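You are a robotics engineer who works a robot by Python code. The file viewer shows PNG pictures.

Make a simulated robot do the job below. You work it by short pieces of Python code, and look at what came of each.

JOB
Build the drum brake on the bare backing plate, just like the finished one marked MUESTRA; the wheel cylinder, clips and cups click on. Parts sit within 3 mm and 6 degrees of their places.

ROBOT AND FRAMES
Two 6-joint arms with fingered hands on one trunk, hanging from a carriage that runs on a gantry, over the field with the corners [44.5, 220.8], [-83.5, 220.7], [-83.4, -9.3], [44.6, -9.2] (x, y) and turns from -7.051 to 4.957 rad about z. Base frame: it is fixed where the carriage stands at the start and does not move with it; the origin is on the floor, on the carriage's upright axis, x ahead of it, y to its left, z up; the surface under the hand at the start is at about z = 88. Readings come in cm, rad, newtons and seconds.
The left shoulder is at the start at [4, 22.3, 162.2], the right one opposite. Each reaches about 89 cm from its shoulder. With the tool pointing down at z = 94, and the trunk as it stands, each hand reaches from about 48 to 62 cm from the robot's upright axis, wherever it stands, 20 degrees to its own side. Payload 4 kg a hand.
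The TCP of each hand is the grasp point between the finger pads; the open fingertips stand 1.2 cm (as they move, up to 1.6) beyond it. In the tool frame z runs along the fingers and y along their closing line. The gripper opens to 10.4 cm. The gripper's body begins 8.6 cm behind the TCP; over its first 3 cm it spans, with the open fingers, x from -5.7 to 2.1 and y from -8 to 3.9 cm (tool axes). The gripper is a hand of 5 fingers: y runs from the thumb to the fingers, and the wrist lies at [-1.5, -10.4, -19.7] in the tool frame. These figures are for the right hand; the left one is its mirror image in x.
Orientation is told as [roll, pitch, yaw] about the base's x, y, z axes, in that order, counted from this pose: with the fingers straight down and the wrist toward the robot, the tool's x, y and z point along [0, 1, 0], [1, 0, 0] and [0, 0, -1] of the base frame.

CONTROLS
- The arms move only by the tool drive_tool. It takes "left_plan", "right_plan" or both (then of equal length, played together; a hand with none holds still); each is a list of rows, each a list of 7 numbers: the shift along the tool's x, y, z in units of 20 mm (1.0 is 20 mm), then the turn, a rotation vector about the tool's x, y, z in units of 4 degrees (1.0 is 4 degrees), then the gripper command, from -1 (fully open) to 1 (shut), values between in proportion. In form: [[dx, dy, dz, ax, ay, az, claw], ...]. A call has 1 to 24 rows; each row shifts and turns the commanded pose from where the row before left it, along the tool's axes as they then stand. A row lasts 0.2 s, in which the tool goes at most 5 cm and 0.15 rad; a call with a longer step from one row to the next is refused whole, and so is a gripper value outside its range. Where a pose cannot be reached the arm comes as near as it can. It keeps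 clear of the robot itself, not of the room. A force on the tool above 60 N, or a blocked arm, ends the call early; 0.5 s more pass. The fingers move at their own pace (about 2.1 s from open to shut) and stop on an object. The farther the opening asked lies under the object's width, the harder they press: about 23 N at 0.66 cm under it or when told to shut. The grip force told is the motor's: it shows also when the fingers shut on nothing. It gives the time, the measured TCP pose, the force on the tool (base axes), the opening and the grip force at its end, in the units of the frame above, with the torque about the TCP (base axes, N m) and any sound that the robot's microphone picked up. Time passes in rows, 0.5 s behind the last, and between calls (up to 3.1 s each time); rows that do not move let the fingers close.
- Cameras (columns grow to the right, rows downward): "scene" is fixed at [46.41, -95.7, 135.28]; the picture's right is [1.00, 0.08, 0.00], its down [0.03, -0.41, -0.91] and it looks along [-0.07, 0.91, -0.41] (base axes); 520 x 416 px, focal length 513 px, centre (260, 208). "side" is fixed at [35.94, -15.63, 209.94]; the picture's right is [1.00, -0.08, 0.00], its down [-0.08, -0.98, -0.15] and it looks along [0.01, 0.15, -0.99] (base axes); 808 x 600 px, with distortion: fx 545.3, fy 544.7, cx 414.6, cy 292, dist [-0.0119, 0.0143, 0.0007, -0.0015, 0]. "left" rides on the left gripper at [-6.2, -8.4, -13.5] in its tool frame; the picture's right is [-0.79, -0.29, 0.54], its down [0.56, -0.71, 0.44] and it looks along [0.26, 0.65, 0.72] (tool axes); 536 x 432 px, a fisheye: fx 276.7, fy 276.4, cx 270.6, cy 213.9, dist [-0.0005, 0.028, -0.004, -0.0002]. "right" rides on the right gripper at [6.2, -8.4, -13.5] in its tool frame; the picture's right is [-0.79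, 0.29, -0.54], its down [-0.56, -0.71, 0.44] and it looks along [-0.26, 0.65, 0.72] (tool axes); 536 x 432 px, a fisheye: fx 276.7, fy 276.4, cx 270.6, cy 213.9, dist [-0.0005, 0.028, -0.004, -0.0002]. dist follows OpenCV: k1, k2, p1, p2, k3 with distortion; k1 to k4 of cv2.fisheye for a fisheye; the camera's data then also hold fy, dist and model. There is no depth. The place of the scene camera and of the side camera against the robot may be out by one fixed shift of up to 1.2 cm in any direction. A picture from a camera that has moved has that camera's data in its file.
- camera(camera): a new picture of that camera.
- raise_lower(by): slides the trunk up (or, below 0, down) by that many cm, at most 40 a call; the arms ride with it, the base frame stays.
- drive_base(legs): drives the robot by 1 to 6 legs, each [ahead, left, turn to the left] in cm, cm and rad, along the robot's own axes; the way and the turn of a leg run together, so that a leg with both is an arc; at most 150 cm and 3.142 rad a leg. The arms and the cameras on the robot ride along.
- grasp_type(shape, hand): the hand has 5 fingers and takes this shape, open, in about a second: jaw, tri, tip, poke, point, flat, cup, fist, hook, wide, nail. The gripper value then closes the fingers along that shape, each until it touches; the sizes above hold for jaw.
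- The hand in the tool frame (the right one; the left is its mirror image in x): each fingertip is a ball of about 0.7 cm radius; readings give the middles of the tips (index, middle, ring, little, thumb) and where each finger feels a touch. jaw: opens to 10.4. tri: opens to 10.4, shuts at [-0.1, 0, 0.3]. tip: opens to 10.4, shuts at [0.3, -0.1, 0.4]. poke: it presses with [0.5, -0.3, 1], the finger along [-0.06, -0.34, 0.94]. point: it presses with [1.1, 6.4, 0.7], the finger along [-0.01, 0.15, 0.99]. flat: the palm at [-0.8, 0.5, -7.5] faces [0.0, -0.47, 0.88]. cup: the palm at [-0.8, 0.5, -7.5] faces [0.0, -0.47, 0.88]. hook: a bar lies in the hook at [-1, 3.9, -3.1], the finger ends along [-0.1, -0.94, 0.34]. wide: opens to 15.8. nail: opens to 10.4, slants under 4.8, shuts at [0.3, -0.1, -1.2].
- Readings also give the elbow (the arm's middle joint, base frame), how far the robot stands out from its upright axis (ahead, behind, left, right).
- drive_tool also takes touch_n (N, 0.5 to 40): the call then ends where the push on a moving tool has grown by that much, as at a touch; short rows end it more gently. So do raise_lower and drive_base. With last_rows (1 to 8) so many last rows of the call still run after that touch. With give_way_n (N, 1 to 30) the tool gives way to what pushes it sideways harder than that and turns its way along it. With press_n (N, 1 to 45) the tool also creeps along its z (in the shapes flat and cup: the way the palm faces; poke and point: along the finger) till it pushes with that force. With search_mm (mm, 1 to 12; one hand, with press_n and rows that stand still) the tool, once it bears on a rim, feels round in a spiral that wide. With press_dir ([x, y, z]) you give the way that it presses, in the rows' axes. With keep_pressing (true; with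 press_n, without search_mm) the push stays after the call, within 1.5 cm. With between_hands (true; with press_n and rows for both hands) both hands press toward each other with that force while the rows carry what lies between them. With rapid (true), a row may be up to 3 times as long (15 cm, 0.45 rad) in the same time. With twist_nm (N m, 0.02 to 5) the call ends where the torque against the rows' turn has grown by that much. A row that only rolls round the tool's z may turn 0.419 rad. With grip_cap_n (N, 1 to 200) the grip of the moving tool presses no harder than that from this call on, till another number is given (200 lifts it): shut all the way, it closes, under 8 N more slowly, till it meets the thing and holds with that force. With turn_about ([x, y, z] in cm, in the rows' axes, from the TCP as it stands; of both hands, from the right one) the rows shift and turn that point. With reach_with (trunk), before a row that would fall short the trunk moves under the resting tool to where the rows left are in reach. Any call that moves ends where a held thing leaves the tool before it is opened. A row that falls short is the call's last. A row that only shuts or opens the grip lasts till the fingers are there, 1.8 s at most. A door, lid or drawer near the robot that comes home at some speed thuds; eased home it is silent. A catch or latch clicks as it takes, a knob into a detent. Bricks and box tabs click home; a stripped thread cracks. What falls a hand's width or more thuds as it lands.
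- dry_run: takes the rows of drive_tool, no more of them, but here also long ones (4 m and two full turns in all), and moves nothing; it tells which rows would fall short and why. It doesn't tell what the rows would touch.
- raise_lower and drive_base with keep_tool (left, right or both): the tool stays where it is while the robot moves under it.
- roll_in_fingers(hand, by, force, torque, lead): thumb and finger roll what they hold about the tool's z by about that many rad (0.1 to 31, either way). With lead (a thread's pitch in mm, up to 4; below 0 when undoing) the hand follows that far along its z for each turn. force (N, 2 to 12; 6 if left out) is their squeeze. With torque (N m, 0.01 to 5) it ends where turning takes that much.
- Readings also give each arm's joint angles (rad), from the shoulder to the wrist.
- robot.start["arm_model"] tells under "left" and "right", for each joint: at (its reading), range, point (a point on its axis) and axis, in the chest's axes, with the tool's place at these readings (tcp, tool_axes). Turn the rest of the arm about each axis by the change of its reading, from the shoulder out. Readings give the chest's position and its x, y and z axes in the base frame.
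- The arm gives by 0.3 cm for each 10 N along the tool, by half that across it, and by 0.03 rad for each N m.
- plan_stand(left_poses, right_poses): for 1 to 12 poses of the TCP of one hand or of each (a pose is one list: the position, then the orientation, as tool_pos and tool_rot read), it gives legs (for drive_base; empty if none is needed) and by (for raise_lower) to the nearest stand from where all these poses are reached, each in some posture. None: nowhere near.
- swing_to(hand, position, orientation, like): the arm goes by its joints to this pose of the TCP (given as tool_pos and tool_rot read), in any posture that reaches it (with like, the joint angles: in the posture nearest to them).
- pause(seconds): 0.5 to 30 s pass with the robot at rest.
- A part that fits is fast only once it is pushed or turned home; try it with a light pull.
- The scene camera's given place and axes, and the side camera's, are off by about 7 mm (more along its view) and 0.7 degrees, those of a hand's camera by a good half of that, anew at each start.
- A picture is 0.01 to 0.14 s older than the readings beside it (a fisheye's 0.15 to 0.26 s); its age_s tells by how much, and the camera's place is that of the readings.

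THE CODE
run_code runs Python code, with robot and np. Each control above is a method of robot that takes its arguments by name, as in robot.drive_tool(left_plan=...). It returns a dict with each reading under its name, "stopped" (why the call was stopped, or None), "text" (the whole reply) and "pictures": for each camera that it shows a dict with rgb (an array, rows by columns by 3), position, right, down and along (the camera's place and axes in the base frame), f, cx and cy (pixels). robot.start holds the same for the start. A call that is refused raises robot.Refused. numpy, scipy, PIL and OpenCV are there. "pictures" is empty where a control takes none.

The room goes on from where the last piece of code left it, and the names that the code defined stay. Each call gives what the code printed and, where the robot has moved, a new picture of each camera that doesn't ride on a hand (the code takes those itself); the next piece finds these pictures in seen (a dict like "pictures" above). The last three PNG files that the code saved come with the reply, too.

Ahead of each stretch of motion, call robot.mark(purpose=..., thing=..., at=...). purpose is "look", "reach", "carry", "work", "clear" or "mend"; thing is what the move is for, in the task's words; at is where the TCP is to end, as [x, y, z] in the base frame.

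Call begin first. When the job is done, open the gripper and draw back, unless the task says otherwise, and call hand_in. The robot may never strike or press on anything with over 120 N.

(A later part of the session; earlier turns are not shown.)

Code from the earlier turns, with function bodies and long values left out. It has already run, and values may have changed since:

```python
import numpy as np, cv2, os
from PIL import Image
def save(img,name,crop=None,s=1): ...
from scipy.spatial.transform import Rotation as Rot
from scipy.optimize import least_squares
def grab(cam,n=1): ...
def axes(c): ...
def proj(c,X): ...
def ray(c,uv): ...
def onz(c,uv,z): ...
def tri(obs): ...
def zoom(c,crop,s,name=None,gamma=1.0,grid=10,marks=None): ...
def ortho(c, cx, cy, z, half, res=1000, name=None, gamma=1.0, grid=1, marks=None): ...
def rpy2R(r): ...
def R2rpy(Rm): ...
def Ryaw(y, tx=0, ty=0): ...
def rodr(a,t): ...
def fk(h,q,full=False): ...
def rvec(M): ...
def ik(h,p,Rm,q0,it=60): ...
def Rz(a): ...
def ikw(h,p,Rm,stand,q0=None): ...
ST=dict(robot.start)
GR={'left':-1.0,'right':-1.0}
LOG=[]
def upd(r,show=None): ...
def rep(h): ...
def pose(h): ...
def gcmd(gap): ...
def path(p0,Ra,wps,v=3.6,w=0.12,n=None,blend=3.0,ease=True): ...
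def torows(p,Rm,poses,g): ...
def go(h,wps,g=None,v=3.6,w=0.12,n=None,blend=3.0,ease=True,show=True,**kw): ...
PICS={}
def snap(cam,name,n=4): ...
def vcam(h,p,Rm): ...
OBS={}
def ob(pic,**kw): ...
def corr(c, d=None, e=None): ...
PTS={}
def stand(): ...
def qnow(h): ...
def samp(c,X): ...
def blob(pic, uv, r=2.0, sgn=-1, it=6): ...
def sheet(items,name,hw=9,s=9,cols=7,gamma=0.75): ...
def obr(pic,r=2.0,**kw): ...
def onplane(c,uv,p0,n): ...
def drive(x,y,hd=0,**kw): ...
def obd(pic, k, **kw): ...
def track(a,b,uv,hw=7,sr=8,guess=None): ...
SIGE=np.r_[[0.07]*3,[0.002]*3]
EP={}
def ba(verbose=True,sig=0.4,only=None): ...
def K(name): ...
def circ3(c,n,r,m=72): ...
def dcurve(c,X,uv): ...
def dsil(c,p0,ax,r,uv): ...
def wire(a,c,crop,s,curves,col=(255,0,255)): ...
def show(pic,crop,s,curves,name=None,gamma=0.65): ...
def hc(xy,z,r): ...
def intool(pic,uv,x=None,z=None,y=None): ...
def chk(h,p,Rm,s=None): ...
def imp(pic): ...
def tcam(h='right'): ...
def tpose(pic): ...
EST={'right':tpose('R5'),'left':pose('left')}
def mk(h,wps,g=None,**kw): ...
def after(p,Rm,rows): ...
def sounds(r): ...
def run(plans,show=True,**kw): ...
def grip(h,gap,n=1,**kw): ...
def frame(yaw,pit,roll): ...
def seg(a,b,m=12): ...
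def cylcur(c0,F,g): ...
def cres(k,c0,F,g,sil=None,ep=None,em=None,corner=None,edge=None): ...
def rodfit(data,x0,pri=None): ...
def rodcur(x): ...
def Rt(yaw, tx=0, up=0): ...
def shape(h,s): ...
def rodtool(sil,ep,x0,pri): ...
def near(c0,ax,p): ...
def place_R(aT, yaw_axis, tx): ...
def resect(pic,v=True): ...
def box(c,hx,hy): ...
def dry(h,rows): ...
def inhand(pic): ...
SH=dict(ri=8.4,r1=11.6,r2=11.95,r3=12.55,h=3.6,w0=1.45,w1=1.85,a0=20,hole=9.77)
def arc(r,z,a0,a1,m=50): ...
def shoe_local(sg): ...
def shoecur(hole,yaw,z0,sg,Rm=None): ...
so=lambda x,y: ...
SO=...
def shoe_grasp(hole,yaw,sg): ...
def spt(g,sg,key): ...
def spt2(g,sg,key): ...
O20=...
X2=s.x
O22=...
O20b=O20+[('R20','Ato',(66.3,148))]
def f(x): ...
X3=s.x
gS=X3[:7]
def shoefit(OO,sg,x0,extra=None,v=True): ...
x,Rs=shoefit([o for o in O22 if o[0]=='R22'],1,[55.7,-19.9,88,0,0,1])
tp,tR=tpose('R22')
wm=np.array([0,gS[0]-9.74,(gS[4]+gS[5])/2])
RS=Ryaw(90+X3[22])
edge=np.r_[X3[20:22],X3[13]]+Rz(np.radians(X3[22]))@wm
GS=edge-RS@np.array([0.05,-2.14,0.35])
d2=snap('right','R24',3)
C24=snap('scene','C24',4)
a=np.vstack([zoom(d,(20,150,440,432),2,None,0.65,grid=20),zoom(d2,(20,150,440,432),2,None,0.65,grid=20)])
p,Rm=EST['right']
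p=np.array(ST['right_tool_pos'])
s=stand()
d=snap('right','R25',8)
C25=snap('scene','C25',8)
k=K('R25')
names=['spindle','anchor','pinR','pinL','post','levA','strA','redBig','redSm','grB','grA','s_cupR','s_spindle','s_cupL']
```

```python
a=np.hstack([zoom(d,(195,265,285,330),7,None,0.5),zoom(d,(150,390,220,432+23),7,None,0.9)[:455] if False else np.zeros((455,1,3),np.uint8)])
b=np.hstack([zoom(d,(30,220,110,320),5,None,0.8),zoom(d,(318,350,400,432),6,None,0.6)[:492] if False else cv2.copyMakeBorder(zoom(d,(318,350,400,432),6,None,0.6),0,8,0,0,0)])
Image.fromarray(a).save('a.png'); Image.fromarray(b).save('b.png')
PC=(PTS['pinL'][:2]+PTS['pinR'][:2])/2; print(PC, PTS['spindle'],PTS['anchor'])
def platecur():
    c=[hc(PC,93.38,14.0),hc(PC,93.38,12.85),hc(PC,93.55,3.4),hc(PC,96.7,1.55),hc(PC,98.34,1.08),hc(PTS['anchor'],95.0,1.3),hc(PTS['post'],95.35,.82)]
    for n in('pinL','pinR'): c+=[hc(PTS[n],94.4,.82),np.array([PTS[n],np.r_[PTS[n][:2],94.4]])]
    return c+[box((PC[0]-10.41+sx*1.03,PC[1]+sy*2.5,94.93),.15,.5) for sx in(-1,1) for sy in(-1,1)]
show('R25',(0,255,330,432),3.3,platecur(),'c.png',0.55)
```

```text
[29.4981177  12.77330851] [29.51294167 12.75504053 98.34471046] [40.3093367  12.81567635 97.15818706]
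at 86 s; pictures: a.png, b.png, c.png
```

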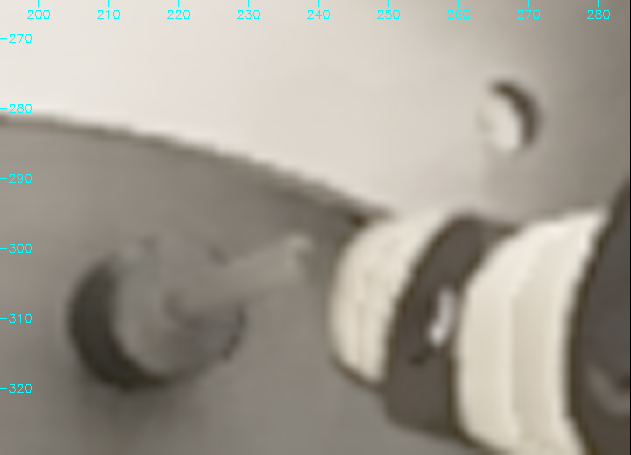

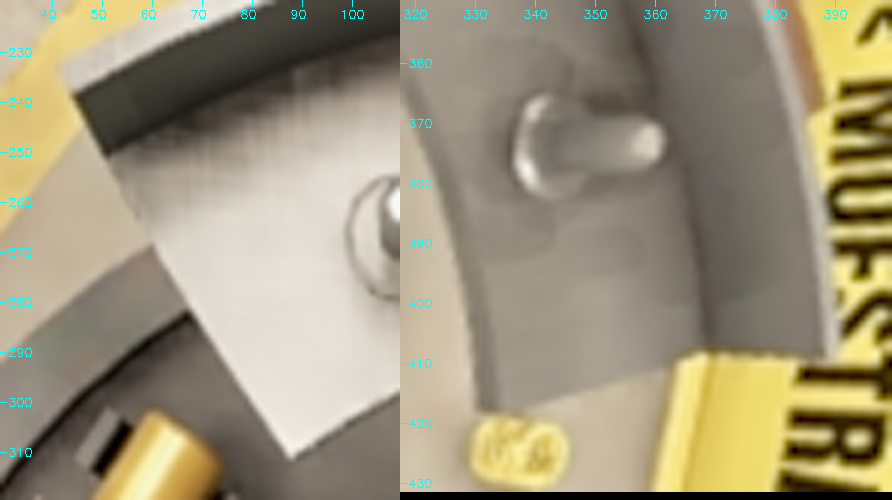

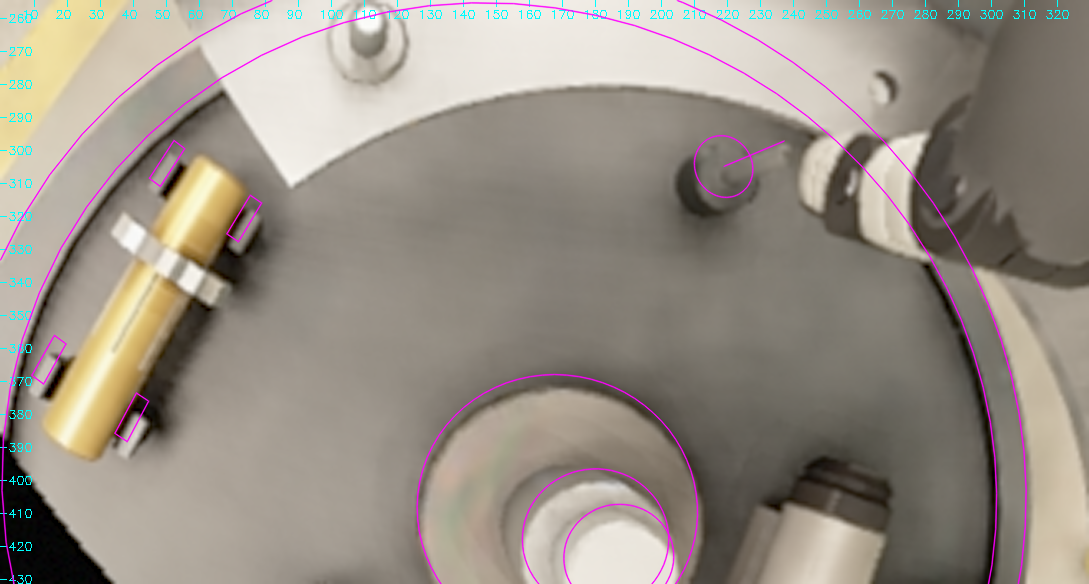

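```python
LUG={'lug%s%s'%(a,b):np.array([PC[0]-10.41+sx*1.03,PC[1]+sy*2.5,94.93]) for a,sx in(('o',-1),('i',1)) for b,sy in(('R',-1),('L',1))}
PTS.update(LUG); k=K('R25')
sheet([(p,n,proj(K(p),PTS[n])[0]) for p in('R14','R17','R25') for n in LUG],'a.png',hw=11,s=9,cols=4,gamma=0.6)
zoom(d,(150,385,220,432),12,'b.png',1.6)
```

```text
at 86 s; pictures: a.png, b.png
```

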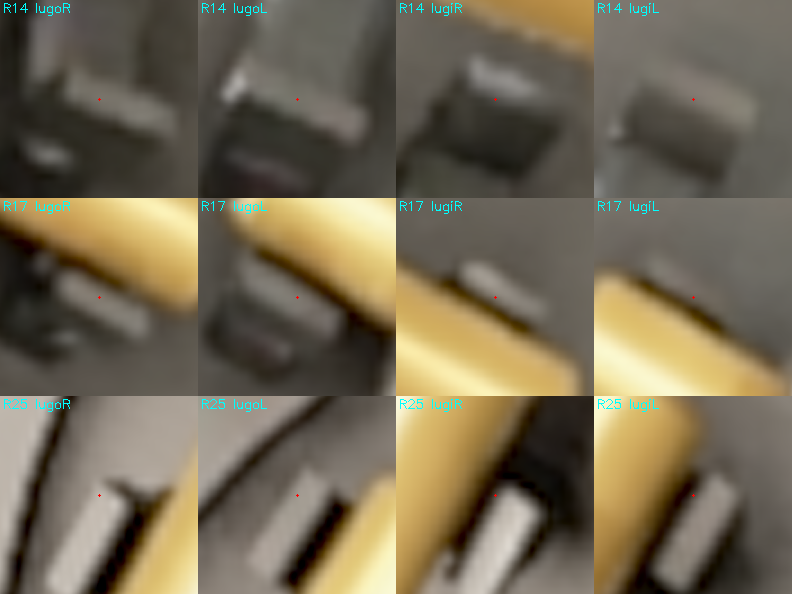

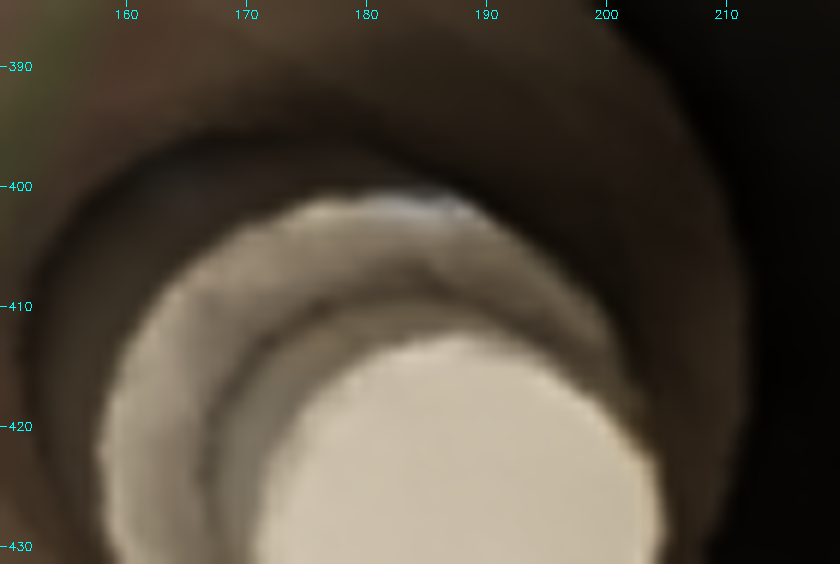

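```python
obd('R14',K('R14'),lugoR=(18,6),lugoL=(0,6),lugiR=(7,-17),lugiL=(3,-9)); obd('R17',K('R17'),lugoR=(3,6),lugoL=(-7,0),lugiR=(7,-7),lugiL=(-4,-8))
obd('R25',k,lugoR=(-12,45),lugoL=(-7,35),lugiR=(2,47),lugiL=(2,37),levA=(7,11),redSm=(6,5)); ob('R25',spindle=(187.8,429),pinL=(238,300.3))
ba(only=['pinL','pinR','anchor','spindle','post','levA','redSm']+list(LUG))
O25=[('R25','Aw',(88,311.3)),('R25','Aj',(50.8,250.8)),('R25','Ati',(44.6,238)),('R25','Ato',(41,232)),('R25','hole',(267.2,281.2)),('R25','Bw',(333.3,418.3)),('R25','Bj',(368.8,408.3)),('R25','Bti',(387.7,409)),
('C25','At',(170.3,133)),('C25','Ab',(171,149.3)),('C25','Bt',(266.3,133)),('C25','Bb',(266.3,149.2))]
tp,tR=tpose('R25'); print(tp,np.degrees(R2rpy(tR)))
x,Rs=shoefit(O25,1,[29.3,22.5,100.3,0,0,0]); x,Rs=shoefit(O25[:8],1,[29.3,22.5,100.3,0,0,0])
x,Rs=shoefit(O25,1,x,lambda x,Rs:[((tR.T@(x[:3]+Rs@wm-tp))[2]-0.3)/.1])
print('edge in tool',tR.T@(x[:3]+Rs@wm-tp)); hole=x[:3]+Rs@[0,0,gS[5]]; print('hole',hole,'ray',onz(K('R25'),(267.2,281.2),hole[2]),'pin',PTS['pinL'],onz(K('R25'),(238,300.3),PTS['pinL'][2]))
PC=(PTS['pinL'][:2]+PTS['pinR'][:2])/2
show('R25',(0,170,420,432),2.6,platecur()+shoecur(x[:2],0,x[2],1,Rs),'c.png',0.55)
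```

```text
side [ 0.41 -0.68 -0.26] [-0.35  0.39 -0.21] +- [0.42 0.34 0.17]
scene [ 0.82 -0.21  0.93] [0.63 0.35 0.41] +- [0.24 0.23 0.2 ]
left [ 0.39 -0.08 -0.16] [ 0.22  0.41 -0.15] +- [0.13 0.12 0.1 ]
right [-0.13 -0.06 -0.05] [-0.3   0.1   0.27] +- [0.06 0.06 0.07]
L0 [-0.02  0.1   0.04] [-0.09  0.    0.1 ]
L1 [ 0.03 -0.06 -0.03] [-0.01  0.02 -0.14]
L2 [ 0.02 -0.04 -0.02] [0.15 0.02 0.01]
R0 [-0.05 -0.01 -0.05] [-0.02 -0.06  0.04]
R1 [ 0.03 -0.01 -0.01] [ 0.02  0.02 -0.03]
R12 [ 0.09 -0.1  -0.08] [0.16 0.12 0.05]
R14 [-0.06  0.04 -0.04] [-0.04 -0.03  0.04]
R15 [-0.07 -0.05  0.02] [ 0.   -0.03 -0.08]
R17 [ 0.04 -0.02 -0.  ] [ 0.1   0.   -0.09]
R18 [-0.06  0.08 -0.03] [-0.03 -0.01  0.01]
R2 [-0.01 -0.05  0.12] [-0.09  0.2   0.44]
R22 [0.11 0.04 0.04] [-0.02  0.09 -0.  ]
R25 [-0.07 -0.06  0.13] [ 0.02 -0.07  0.04]
R3 [ 0.04  0.06 -0.04] [-0.03  0.   -0.03]
R4 [-0.02  0.01 -0.1 ] [-0.01 -0.07 -0.02]
R5 [-0.08  0.01  0.04] [-0.02 -0.01 -0.02]
R7 [0.07 0.1  0.07] [-0.02 -0.04 -0.16]
R8 [ 0.03 -0.04 -0.04] [-0.01 -0.05  0.05]
spindle    [29.6  12.67 98.35] [0.05 0.05 0.08] S0:0.4 C0:0.1 R4:0.2 R7:0.6 R12:0.6 R15:0.2 R17:0.1 R25:0.4
anchor     [40.37 12.74 97.16] [0.05 0.05 0.08] S0:0.1 C0:0.2 L0:0.5 R2:0.4 R4:0.3 R3:0.5 R5:0.4 R7:0.3 R8:0.8 R12:0.6 R14:0.1 R15:0.3 R17:0.5
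pinL       [29.57 22.43 97.97] [0.05 0.05 0.08] S0:0.3 C0:0.4 L0:0.2 R4:0.1 R7:0.2 R8:0.2 R12:0.1 R14:0.1 R15:0.0 R17:0.3 R25:0.2
pinR       [29.59  2.99 97.94] [0.05 0.05 0.08] S0:0.2 C0:0.3 R2:0.2 R4:0.3 R3:0.1 R5:0.4 R7:0.1 R8:0.3 R12:0.2
post       [25.61  8.07 96.64] [0.05 0.06 0.08] S0:1.1 C0:0.2 R2:0.2 R4:0.3 R3:0.1 R5:0.2 R12:0.2 R14:0.2
redSm      [31.87 44.74 88.17] [0.08 0.11 0.13] S0:0.3 L0:0.4 R4:0.1 R17:0.1 R25:0.3
levA       [21.66 36.13 89.27] [0.07 0.1  0.13] S0:0.4 L0:0.8 R4:0.5 R17:0.4 R25:0.3
lugoR      [18.14 10.11 94.92] [0.06 0.07 0.11] R14:0.5 R17:0.2 R25:0.3
lugoL      [18.16 15.21 94.85] [0.06 0.06 0.11] R14:0.1 R17:0.3 R25:0.2
lugiR      [20.3  10.21 95.03] [0.06 0.07 0.11] R14:0.4 R17:0.4 R25:0.1
lugiL      [20.28 15.23 94.94] [0.06 0.06 0.1 ] R14:0.1 R17:0.2 R25:0.2
[ 29.18536446  23.38815258 102.57818428] [ 0.27519696  0.22580489 90.50019805]
shoe [ 2.9270e+01  2.2710e+01  1.0029e+02  7.0000e-01 -7.1000e-01 -2.0000e-02] res 1.3 0.48
shoe [ 2.927e+01  2.270e+01  1.003e+02  5.800e-01 -4.500e-01  3.000e-02] res 1.5 0.48
shoe [ 2.9270e+01  2.2720e+01  1.0032e+02  9.4000e-01 -6.9000e-01 -1.0000e-02] res 1.2 0.5
edge in tool [-0.04628227 -2.04720873  0.37302537]
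hole [ 29.24550758  22.68433063 102.42735238] ray [ 29.24553802  22.65097252 102.42735238] pin [29.573165   22.42737281 97.96523172] [29.57893948 22.43879418 97.96523172]
at 86 s; pictures: c.png
```

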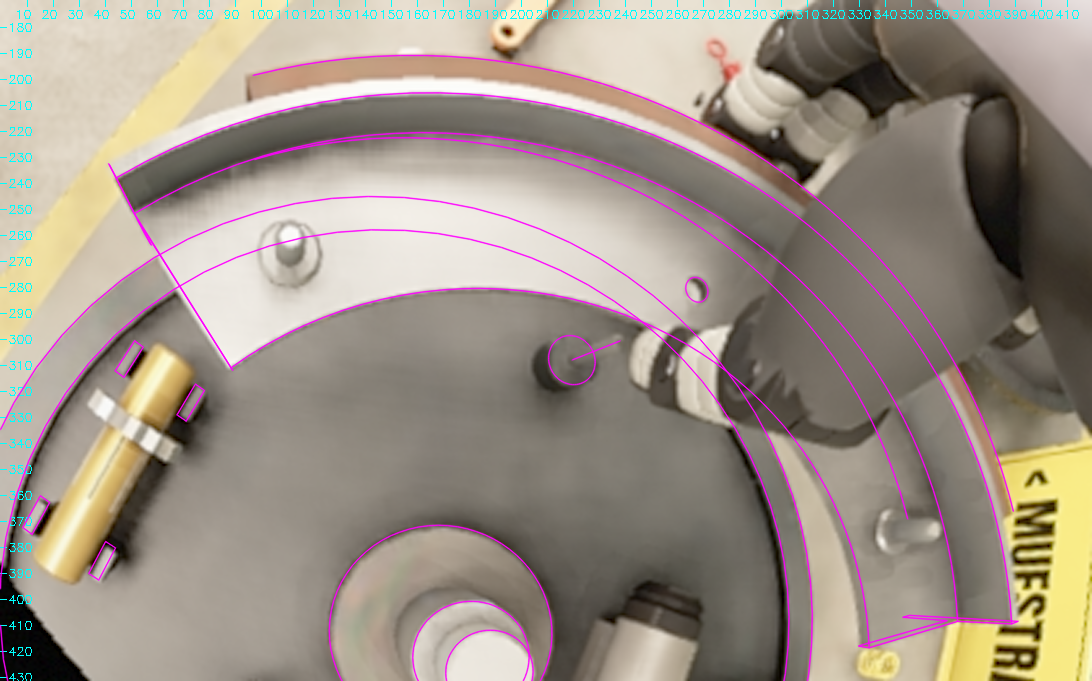

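```python
def patch(k,X,half,res):
    xs=(np.arange(res)+.5-res/2)*2*half/res; A,B=np.meshgrid(xs,xs)
    uv=proj(k,np.stack([X[0]+A.ravel(),X[1]+B.ravel(),np.full(A.size,X[2])],1)).astype(np.float32)
    return cv2.remap(k['rgbf'],uv[:,0].reshape(res,res),uv[:,1].reshape(res,res),cv2.INTER_CUBIC)
HALF={'spindle':1.4}
def autores(pic,names=None,refs=None,sr=0.5,thr=0.85,v=True):
    EP.pop(pic,None); k=K(pic); got=[]
    for n in (names or [n for n in OBS if n in PTS and n not in GONE]):
        OBS[n].pop(pic,None); X=PTS[n]; uv=proj(k,X)[0]
        if not(6<uv[0]<530 and 6<uv[1]<426) or np.linalg.norm(X-k['position'])>42: continue
        vd=lambda c:(X-c['position'])/np.linalg.norm(X-c['position'])
        cand=[p for p in OBS[n] if PICS[p]['name']==PICS[pic]['name'] and(refs is None or p in refs)]
        if not cand: continue
        p=max(cand,key=lambda p:vd(PICS[p])@vd(k)-(0.02 if p in AUTO else 0))
        if vd(PICS[p])@vd(k)<np.cos(np.radians(25)): continue
        Xr=onz(K(p),OBS[n][p],X[2]); h=HALF.get(n,0.55 if n in('pinL','pinR','post','anchor') else 0.8); px=0.02
        T=patch(K(p),Xr,h,int(round(2*h/px))); I=patch(k,X,h+sr,int(round(2*(h+sr)/px)))
        m=cv2.matchTemplate(I,T,cv2.TM_CCOEFF_NORMED); _,mx,_,l=cv2.minMaxLoc(m)
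        if mx>thr and 0<l[0]<m.shape[1]-1 and 0<l[1]<m.shape[0]-1:
            OBS[n][pic]=proj(k,X+[l[0]*px-sr,l[1]*px-sr,0])[0]; got.append(n)
    AUTO.add(pic)
    if len(got)>=2:
        resect(pic,False)
        for n in got:
            if np.linalg.norm(proj(K(pic),PTS[n])[0]-OBS[n][pic])>1.5: OBS[n].pop(pic)
        if sum(pic in OBS[n] for n in got)>=1: resect(pic,v)
    else: print(pic,'landmarks found:',got)
    return tpose(pic)
AUTO=set(); GONE={'dowL','dowR','rd_hole'}
hT=tR.T@(np.array([29.245,22.66,102.43])-tp); RsT=tR.T@Rs
Rw=Rz(np.radians(0.1))@RsT.T
def shoe_aim(z): return np.r_[PTS['pinL'][:2],z]-Rw@hT
EST['right']=(tp,tR); print(shoe_aim(98.8),np.degrees(R2rpy(Rw)))
go('right',[(shoe_aim(98.85),Rw)],v=1.3)
d=snap('right','R26',6); C26=snap('scene','C26',6); tp,tR=autores('R26')
print('hole',tp+tR@hT,'pin',PTS['pinL'],'shoe rot',Rot.from_matrix(tR@RsT).as_euler('xyz',degrees=True))
def shoe_now(pic,sg):
    tp,tR=tpose(pic); Rs=tR@RsT; o=tp+tR@hT-Rs@[0,0,gS[5]]; return shoecur(o[:2],0,o[2],sg,Rs)
show('R26',(0,170,420,432),2.6,platecur()+shoe_now('R26',1),'c.png',0.55)
```

```text
[29.51385103 23.15775755 98.93689828] [ 0.96993898  1.16166071 90.61734436]
  > right_touch: [[0.7, 2.01, 0.35], [-0.89, 2.01, 0.34], -, -, [-0.02, -2.21, 0.29]]
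  > right joints allow a turn about the tool's z of: [2.094, -0.698]
right t 87.2 pos [29.41, 23.42, 99.1] rpy [ 0.9  1.  90.6] F [-0.1, -0.3, -5.9] gap 3.35 grip 20.4 q [ 0.09  0.24  0.    1.56  0.87 -1.65 -1.53]
   read - aim [-0.1   0.26  0.11  0.13 -0.05 -0.03] T [0.07, 0.02, 0.01]
R26 [ 0.02 -0.   -0.05] [-0.06 -0.03  0.  ] {'redSm': 0.3, 'levA': 0.4, 'strA': 0.2, 'lugoL': 0.8, 'lugiR': 0.5, 'lugiL': 0.1}
hole [29.4940896  22.45830642 98.97043545] pin [29.573165   22.42737281 97.96523172] shoe rot [-0.05351655 -0.15039936 -0.00912449]
at 87 s; pictures: scene, side, c.png
```

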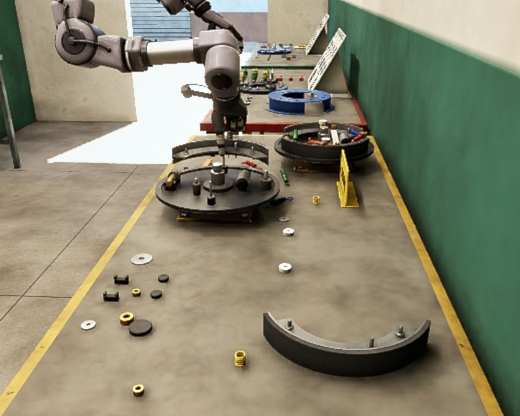

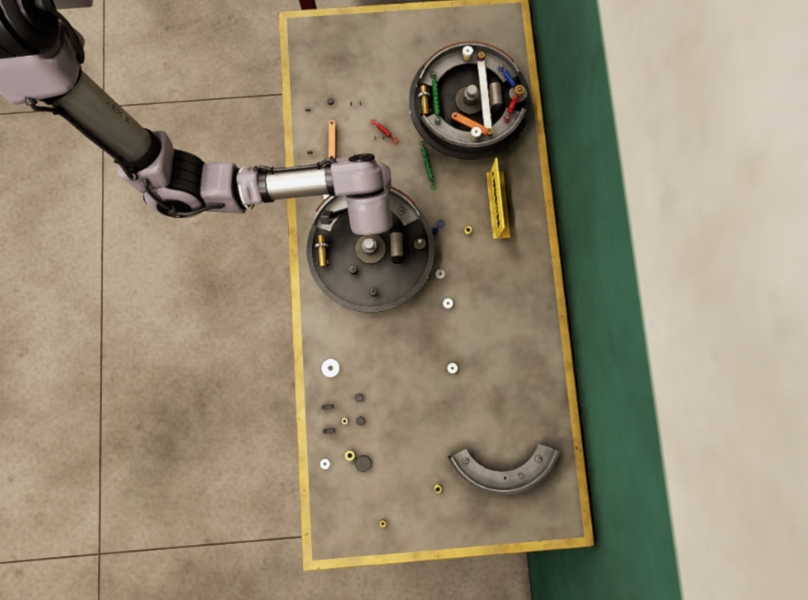

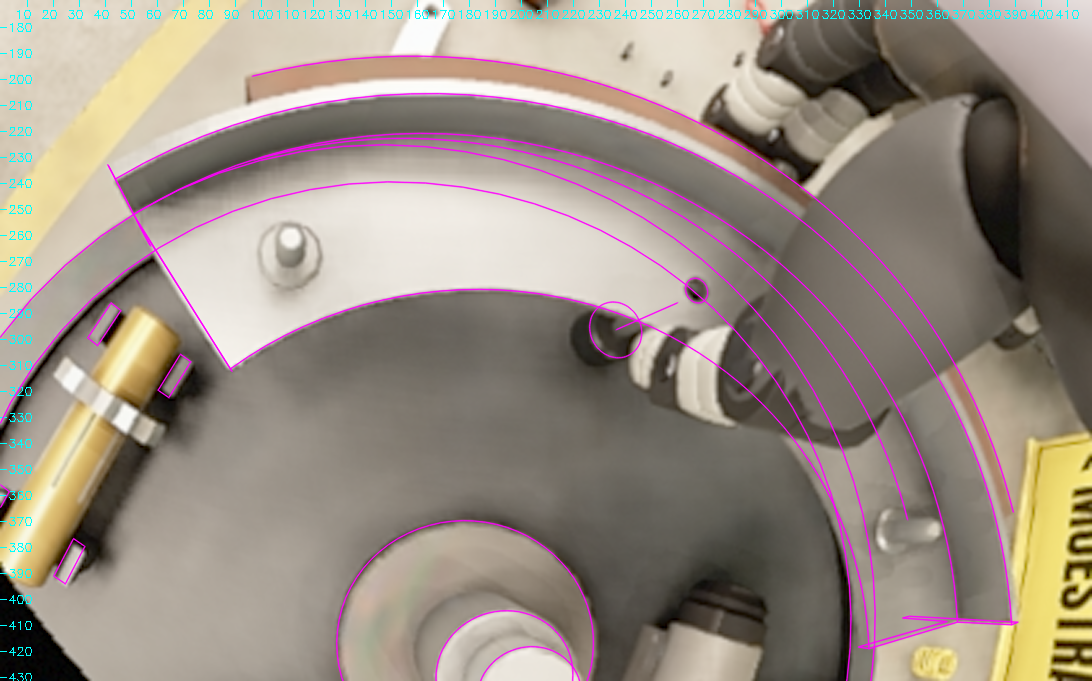

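```python
EST['right']=(tp,tR)
zs=[98.75,98.55,98.4,98.25,98.1,97.95,97.75,97.5,97.15,96.8,96.45,96.1,95.8,95.55,95.35,95.2,95.05,94.9,94.75]
rows=torows(tp,tR,[(shoe_aim(z),Rw) for z in zs],GR['right'])
r=run({'right':rows},touch_n=3)
d=snap('right','R27',6); C27=snap('scene','C27',6); tp,tR=autores('R27')
print('hole',tp+tR@hT,'pin',PTS['pinL'],'shoe rot',Rot.from_matrix(tR@RsT).as_euler('xyz',degrees=True))
show('R27',(0,170,420,432),2.6,platecur()+shoe_now('R27',1),'c.png',0.55); zoom(C27,(150,125,290,205),7.5,'b.png',0.6)
```

```text
STOPPED: stopped in row 19 (right hand): the force on the tool changed by as much as was asked; the commanded pose now lies on the row's line, as far along as the tool got
  > right_touch: [[0.66, 2.03, 0.43], [-0.93, 1.94, 0.4], -, -, [0.02, -2.2, 0.3]]
  > right joints allow a turn about the tool's z of: [2.443, -1.396]
  > stopped in row 19 (right hand): the force on the tool changed by as much as was asked; the commanded pose now lies on the row's line, as far along as the tool got
right t 91.7 pos [29.52, 23.34, 95.18] rpy [ 0.9  1.  90.5] F [-0.5, 1.3, -4.3] gap 3.35 grip 19.8 q [ 0.12  0.22  0.    1.4   0.84 -1.57 -1.63]
   read - aim [ 0.01  0.18  0.29  0.13 -0.05 -0.09] T [0.03, 0.03, 0.03]
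R27 [0.05 0.02 0.07] [-0.    0.04 -0.03] {'redSm': 0.3, 'levA': 0.5, 'strA': 0.1, 'lugiL': 0.2}
hole [29.56108748 22.39129942 94.99294567] pin [29.573165   22.42737281 97.96523172] shoe rot [ 0.00998031 -0.11355055 -0.05399823]
at 92 s; pictures: scene, side, c.png, b.png
```

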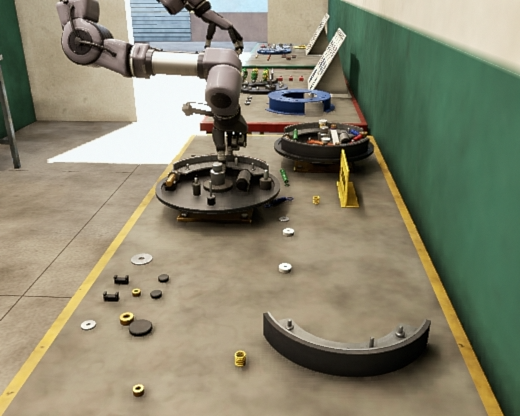

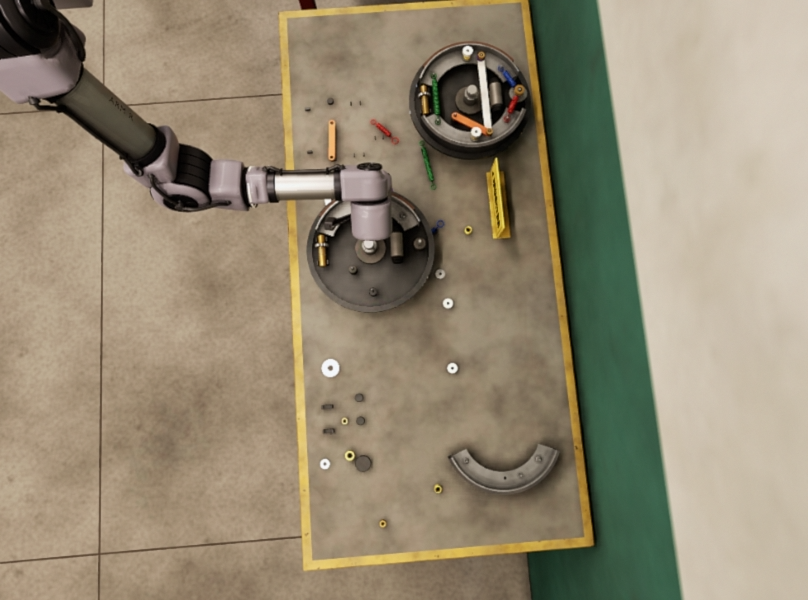

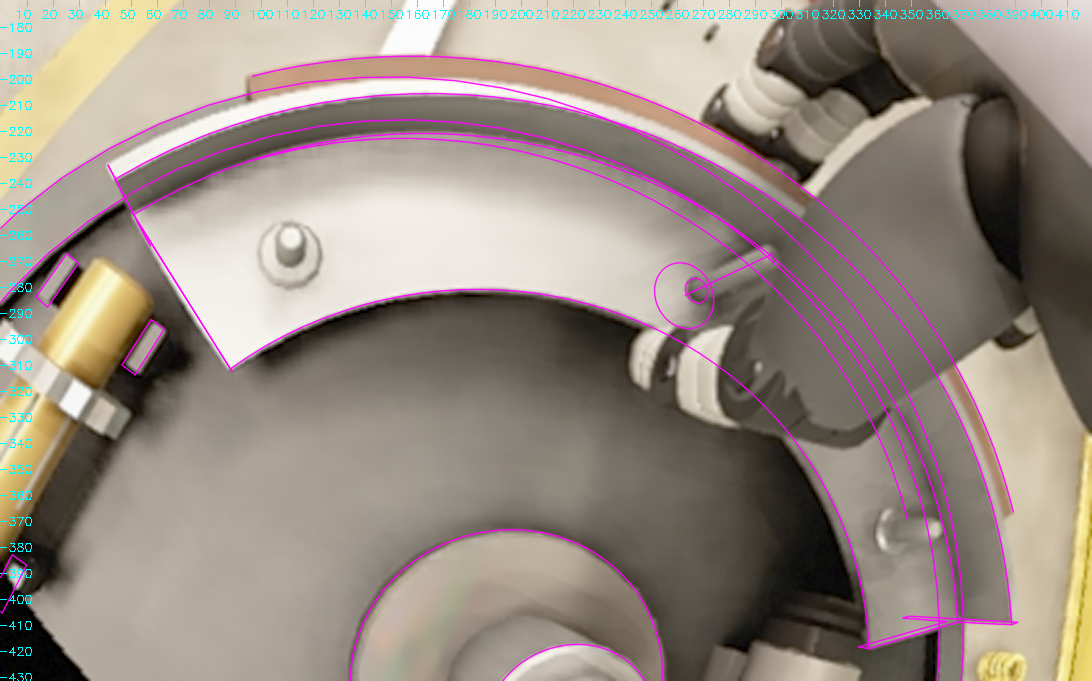

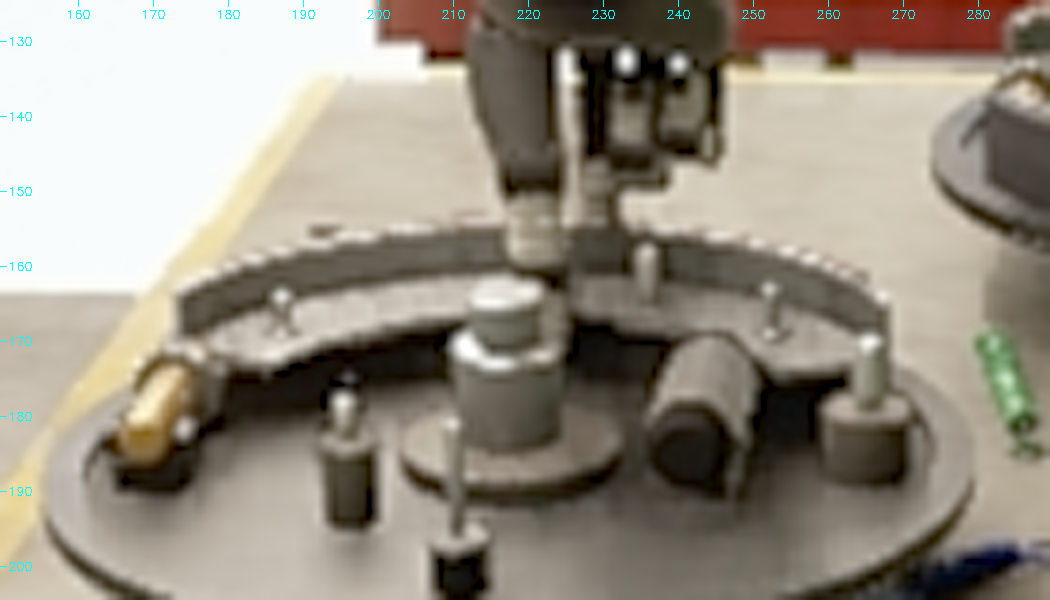

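```python
p,Rm=EST['right']; p1=p+[0,0,-0.1]
run({'right':mk('right',[(p1,Rm)],n=1)},show=False)
robot.mark(purpose='clear',thing='red-lined brake shoe',at=[29.5,23.3,102.5])
rows=[[0,0,0,0,0,0,gcmd(5.9)]]+torows(p1,Rm,path(p1,Rm,[(p1+[0,0,7.3],Ryaw(89.5))],v=2.8),gcmd(5.9))
run({'right':rows})
d=snap('right','R28',6); tp,tR=autores('R28')
cur=shoecur(PTS['pinL'],0.1,92.88,1)
show('R28',(0,170,420,432),2.6,platecur()+cur,'c.png',0.55)
robot.mark(purpose='reach',thing='dark-lined brake shoe',at=[54.7,-39.3,90.2])
drive(15.5,-8.8); rep('right'); EST['right']=pose('right')
def shoe_grasp2(hole,yaw,z0):
    edge=np.array([hole[0],hole[1],z0])+Rz(np.radians(yaw))@(wm*[1,-1,1]); Rm=Ryaw(90+yaw)
    return edge-Rm@np.array([0.0,2.0,0.38]),Rm
GS,RS=shoe_grasp2(X3[10:12],X3[12],X3[13]); print(GS)
rows=mk('right',[(GS+[0,0.4,6],RS),(GS+[0,0,3.3],RS)],v=2.6)
if dry('right',rows): run({'right':rows})
d=snap('right','R29',8); C29=snap('scene','C29',4)
k=K('R29'); names=['cupA','cupB','washA','bigW','yelB','clipC','clipB','washB']
sheet([('R29',n,proj(k,PTS[n])[0]) for n in names],'b.png',hw=11,s=9,cols=4)
show('R29',(0,0,536,432),2,shoecur(X3[10:12],X3[12],X3[13],-1),'a.png')
```

```text
> right_touch: [[0.68, 2.11, 0.35], [-0.88, 2.01, 0.46], -, -, [0.02, -2.21, 0.22]]
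  > right joints allow a turn about the tool's z of: [2.443, -1.396]
  > right joints allow a turn about the tool's z of: [2.094, -0.524]
right t 94.6 pos [29.63, 23.13, 102.25] rpy [ 0.3  0.2 89.7] F [-1.1, 0.5, 0.2] gap 5.81 grip 0.0 q [ 0.07  0.28  0.    1.67  0.93 -1.68 -1.44]
   read - aim [ 0.11 -0.21 -0.13 -0.23  0.29  0.22] T [0.0, 0.01, 0.01]
R28 [0.01 0.02 0.06] [-0.08 -0.02 -0.03] {'redSm': 0.1, 'levA': 0.5, 'strA': 0.2, 'lugoL': 0.3, 'lugiR': 0.4, 'lugiL': 0.4}
stand [ 14.89  -9.02 156.38  -0.42]
right t 98.4 pos [54.22, -35.95, 102.26] rpy [ 0.1  0.1 89.2] F [-0.7, -0.2, -0.3] gap 5.81 grip 0.0 q [ 0.07  0.28  0.    1.67  0.94 -1.68 -1.44]
[ 54.62947357 -39.2201858   90.20153355]
  > right joints allow a turn about the tool's z of: [4.538, -1.396]
right t 100.6 pos [54.67, -39.04, 93.38] rpy [-0.1  0.  89.7] F [-0.7, -0.3, -0.6] gap 5.81 grip 0.0 q [ 0.16  0.28  0.    1.26  0.92 -1.51 -1.73]
   read - aim [ 0.04  0.18 -0.12 -0.   -0.06  0.23] T [0.0, -0.02, -0.02]
at 101 s; pictures: scene, side, c.png, b.png, a.png
```

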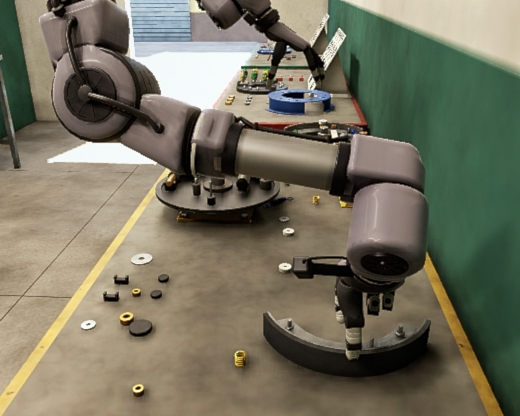

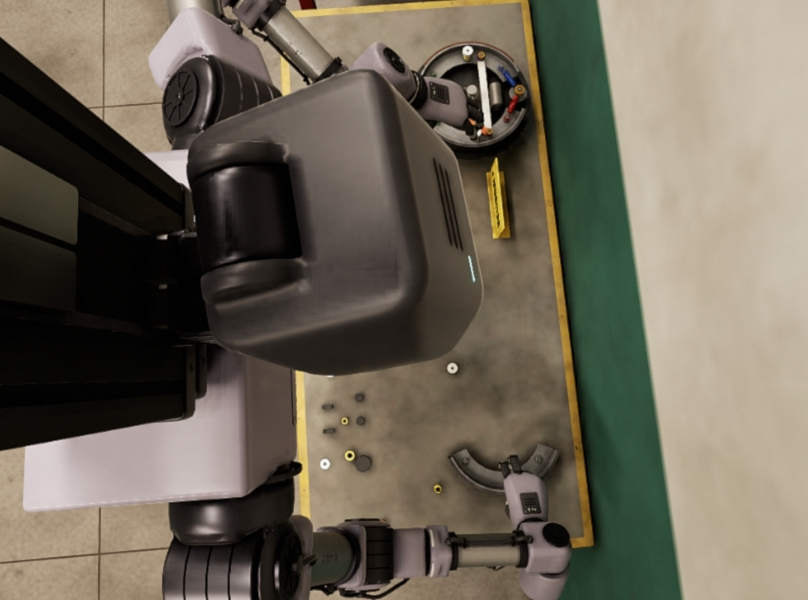

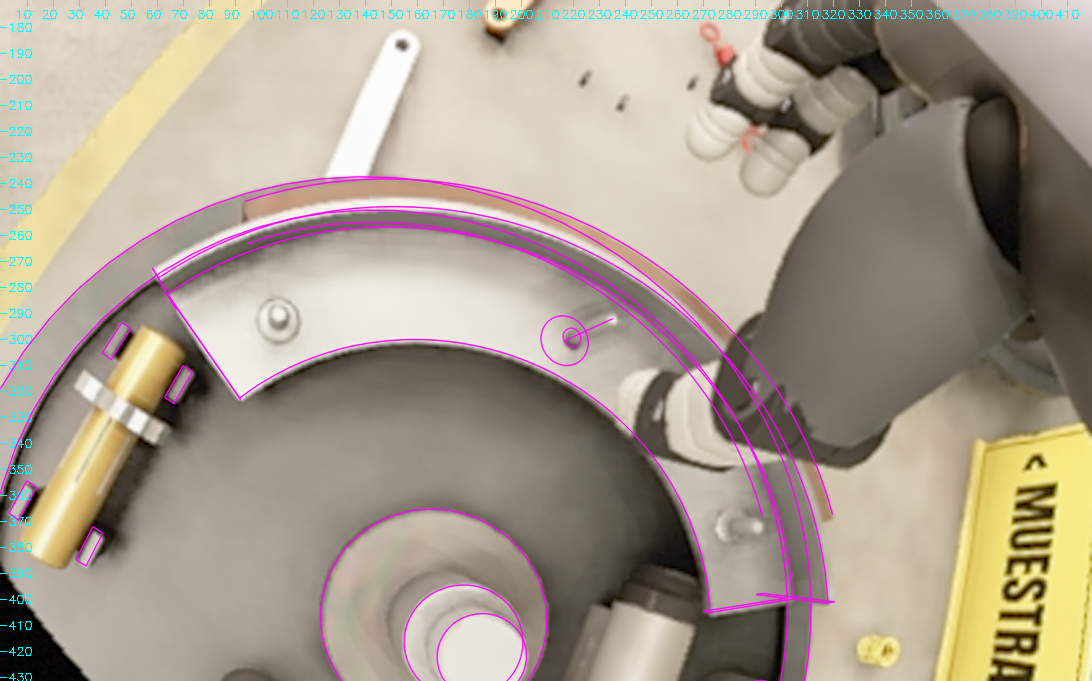

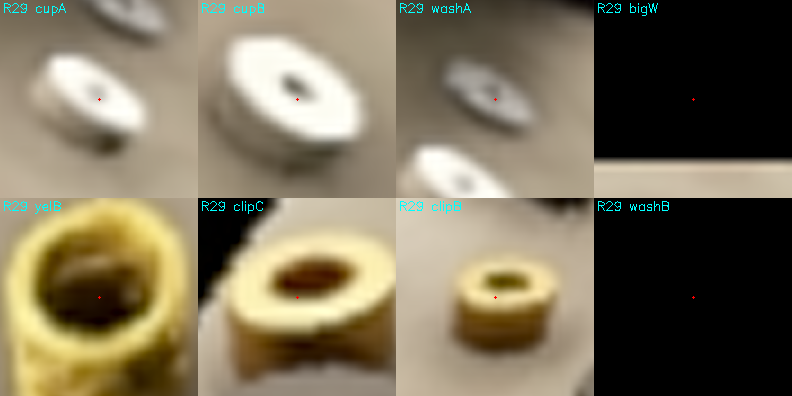

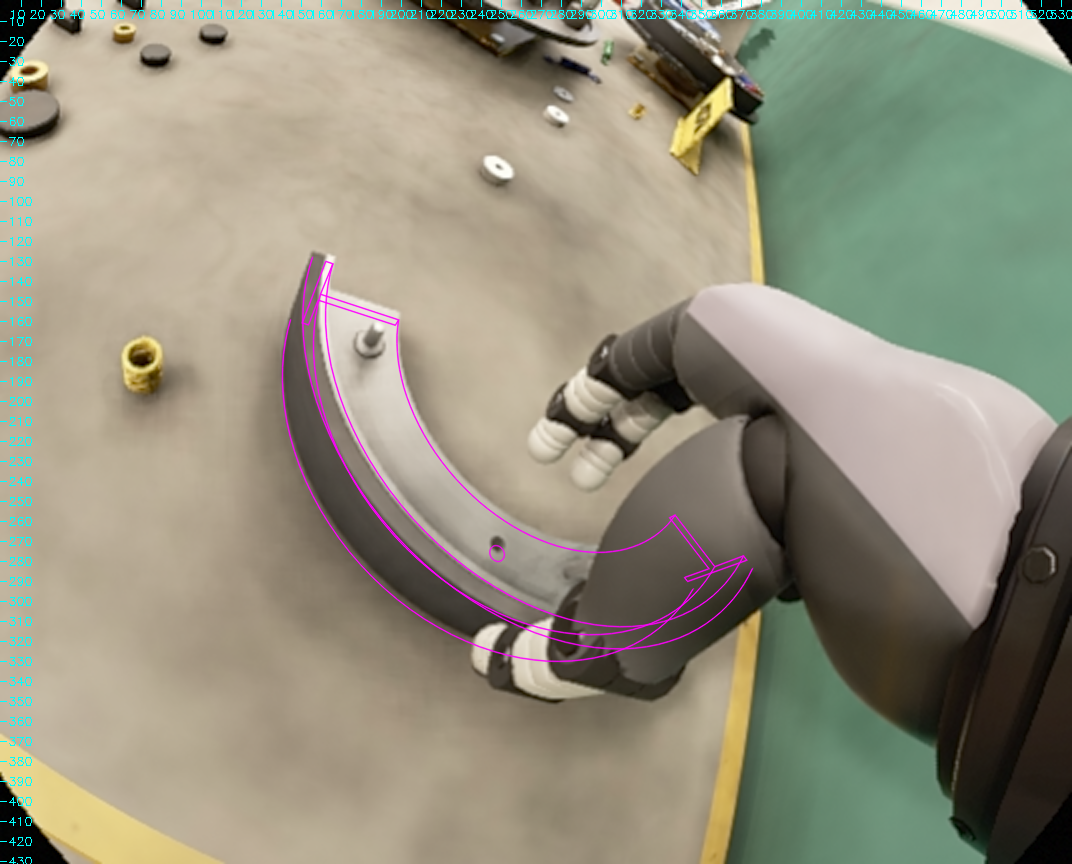

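```python
obd('R29',k,cupA=(-3,-7),cupB=(-1,-12),washA=(-4,-5),yelB=(-3,-16),clipC=(15,-19),clipB=(12,-16))
ba(only=['cupA','cupB','washA','yelB','clipC','clipB','pinL','pinR'])
a=np.hstack([zoom(d,(140,115,215,190),7,None,0.7),zoom(d,(220,245,295,320),7,None,0.7)]); Image.fromarray(a).save('a.png')
```

```text
side [ 0.43 -0.64 -0.2 ] [-0.33  0.37 -0.21] +- [0.41 0.33 0.15]
scene [ 0.91 -0.14  1.02] [0.66 0.3  0.49] +- [0.21 0.21 0.18]
left [ 0.41 -0.07 -0.16] [ 0.19  0.43 -0.15] +- [0.12 0.11 0.09]
right [-0.13 -0.05 -0.05] [-0.33  0.07  0.25] +- [0.05 0.06 0.06]
L0 [-0.03  0.09  0.04] [-0.09  0.    0.1 ]
L1 [ 0.03 -0.05 -0.03] [-0.02  0.02 -0.14]
L2 [ 0.02 -0.04 -0.02] [0.15 0.02 0.01]
R0 [-0.05 -0.01 -0.05] [-0.03 -0.06  0.04]
R1 [ 0.03 -0.   -0.01] [ 0.01  0.01 -0.03]
R12 [ 0.09 -0.11 -0.08] [0.17 0.12 0.06]
R14 [-0.05  0.04 -0.04] [-0.03 -0.03  0.03]
R15 [-0.06 -0.04  0.02] [ 0.   -0.03 -0.08]
R17 [ 0.06 -0.02 -0.  ] [ 0.11 -0.01 -0.08]
R18 [-0.08  0.06 -0.04] [-0.01 -0.02  0.03]
R2 [-0.01 -0.08  0.16] [-0.08  0.18  0.47]
R22 [0.1  0.02 0.03] [-0.01  0.08  0.  ]
R25 [-0.09 -0.07  0.12] [ 0.04 -0.06  0.05]
R26 [ 0.   -0.01 -0.06] [-0.03 -0.02  0.02]
R27 [0.04 0.   0.05] [ 0.01  0.04 -0.01]
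R28 [-0.01  0.01  0.05] [-0.05 -0.02 -0.02]
R29 [ 0.    0.12 -0.05] [-0.03  0.06 -0.12]
R3 [ 0.03  0.02 -0.01] [-0.02 -0.01 -0.01]
R4 [-0.03  0.01 -0.09] [ 0.   -0.08  0.  ]
R5 [-0.09  0.01  0.04] [-0.02 -0.02 -0.01]
R7 [0.07 0.11 0.07] [-0.02 -0.04 -0.16]
R8 [ 0.03 -0.04 -0.04] [-0.01 -0.05  0.05]
pinL       [29.56 22.42 97.96] [0.04 0.04 0.08] S0:0.3 C0:0.4 L0:0.2 R4:0.1 R7:0.2 R8:0.2 R12:0.2 R14:0.1 R15:0.0 R17:0.4 R25:0.2
pinR       [29.58  2.98 97.94] [0.04 0.04 0.08] S0:0.2 C0:0.3 R2:0.2 R4:0.3 R3:0.1 R5:0.4 R7:0.1 R8:0.3 R12:0.2
cupA       [ 4.580e+01 -2.000e-02  8.865e+01] [0.04 0.05 0.08] L0:0.4 R0:0.2 R2:0.2 R1:0.0 S2:0.3 C2:0.1 R4:0.1 R3:0.2 R18:0.1 R22:0.2 R29:0.3
washA      [44.7   6.92 88.14] [0.05 0.06 0.07] R2:0.1 R1:0.1 S2:0.1 R4:0.2 R3:0.3 R18:0.2 R22:0.1 R29:0.5
yelB       [ 40.24 -39.69  89.48] [0.07 0.08 0.12] S0:0.4 C0:0.3 R29:0.2
cupB       [ 45.56 -14.52  88.66] [0.04 0.05 0.08] R2:0.3 R1:0.1 S2:0.2 C2:0.4 R4:0.1 R3:0.2 R5:0.3 R7:0.3 R18:0.3 R22:0.2 R29:0.2
clipB      [ 21.23 -24.09  88.65] [0.06 0.07 0.1 ] R2:0.1 S2:0.2 C2:0.3 R3:0.0 R29:0.4
clipC      [ 21.9  -31.42  88.84] [0.06 0.06 0.1 ] R2:0.3 S2:0.1 C2:0.1 R3:0.2 R29:0.6
at 101 s; pictures: a.png
```

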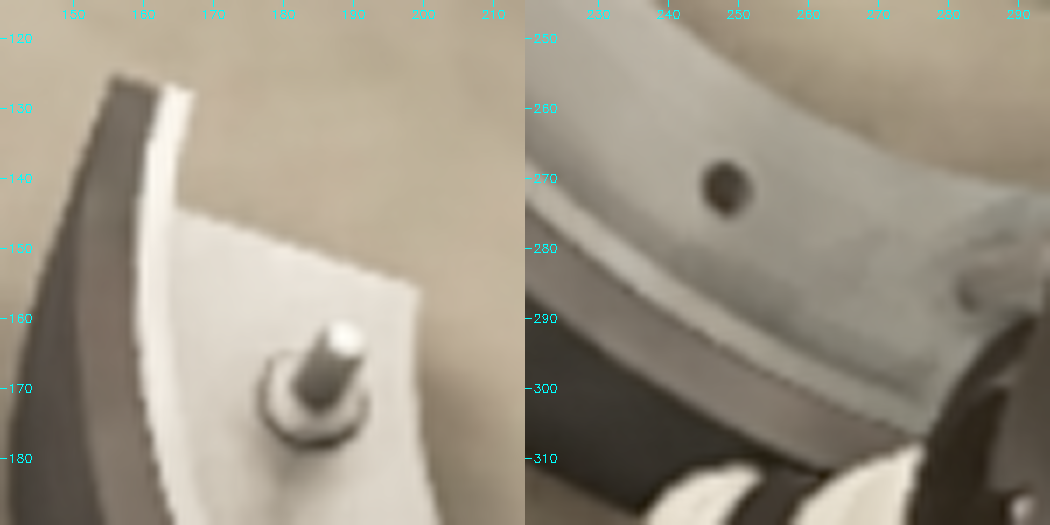

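```python
O29=[('R29','Aw',(198.7,155.7)),('R29','Ati',(166.6,127.7)),('R29','Ato',(162,126.5)),('R29','Alt',(154.7,125)),('R29','hole',(248.2,271.2))]
flat=lambda x,Rs:[x[3]/.05,x[4]/.05]
x,Rs=shoefit(O29,-1,[54.6,-38.5,87.9,0,0,0],flat); x,Rs=shoefit(O29+SO[-1],-1,[54.6,-38.5,87.9,0,0,0],flat)
tp,tR=tpose('R29'); print(tp,ST['right_tool_pos'])
tips=tp+np.array(ST['right_fingertips'])@tR.T
a=zoom(K('C29'),(325,315,385,380),12,None,0.6,marks=proj(K('C29'),tips)); Image.fromarray(a).save('b.png')
show('R29',(120,110,370,350),4.2,shoecur(x[:2],0,x[2],-1,Rs),'a.png')
GS,RS=shoe_grasp2(x[:2],x[5],x[2]); print(GS)
```

```text
shoe [ 54.62 -38.35  87.93   0.    -0.     0.21] res 0.9 0.41
shoe [ 54.59 -38.49  87.91  -0.     0.    -0.53] res 2.6 0.72
[ 54.70886287 -39.32141098  93.47890968] [54.67, -39.04, 93.38]
[ 54.58368343 -39.14227839  90.20096495]
at 101 s; pictures: b.png, a.png
```

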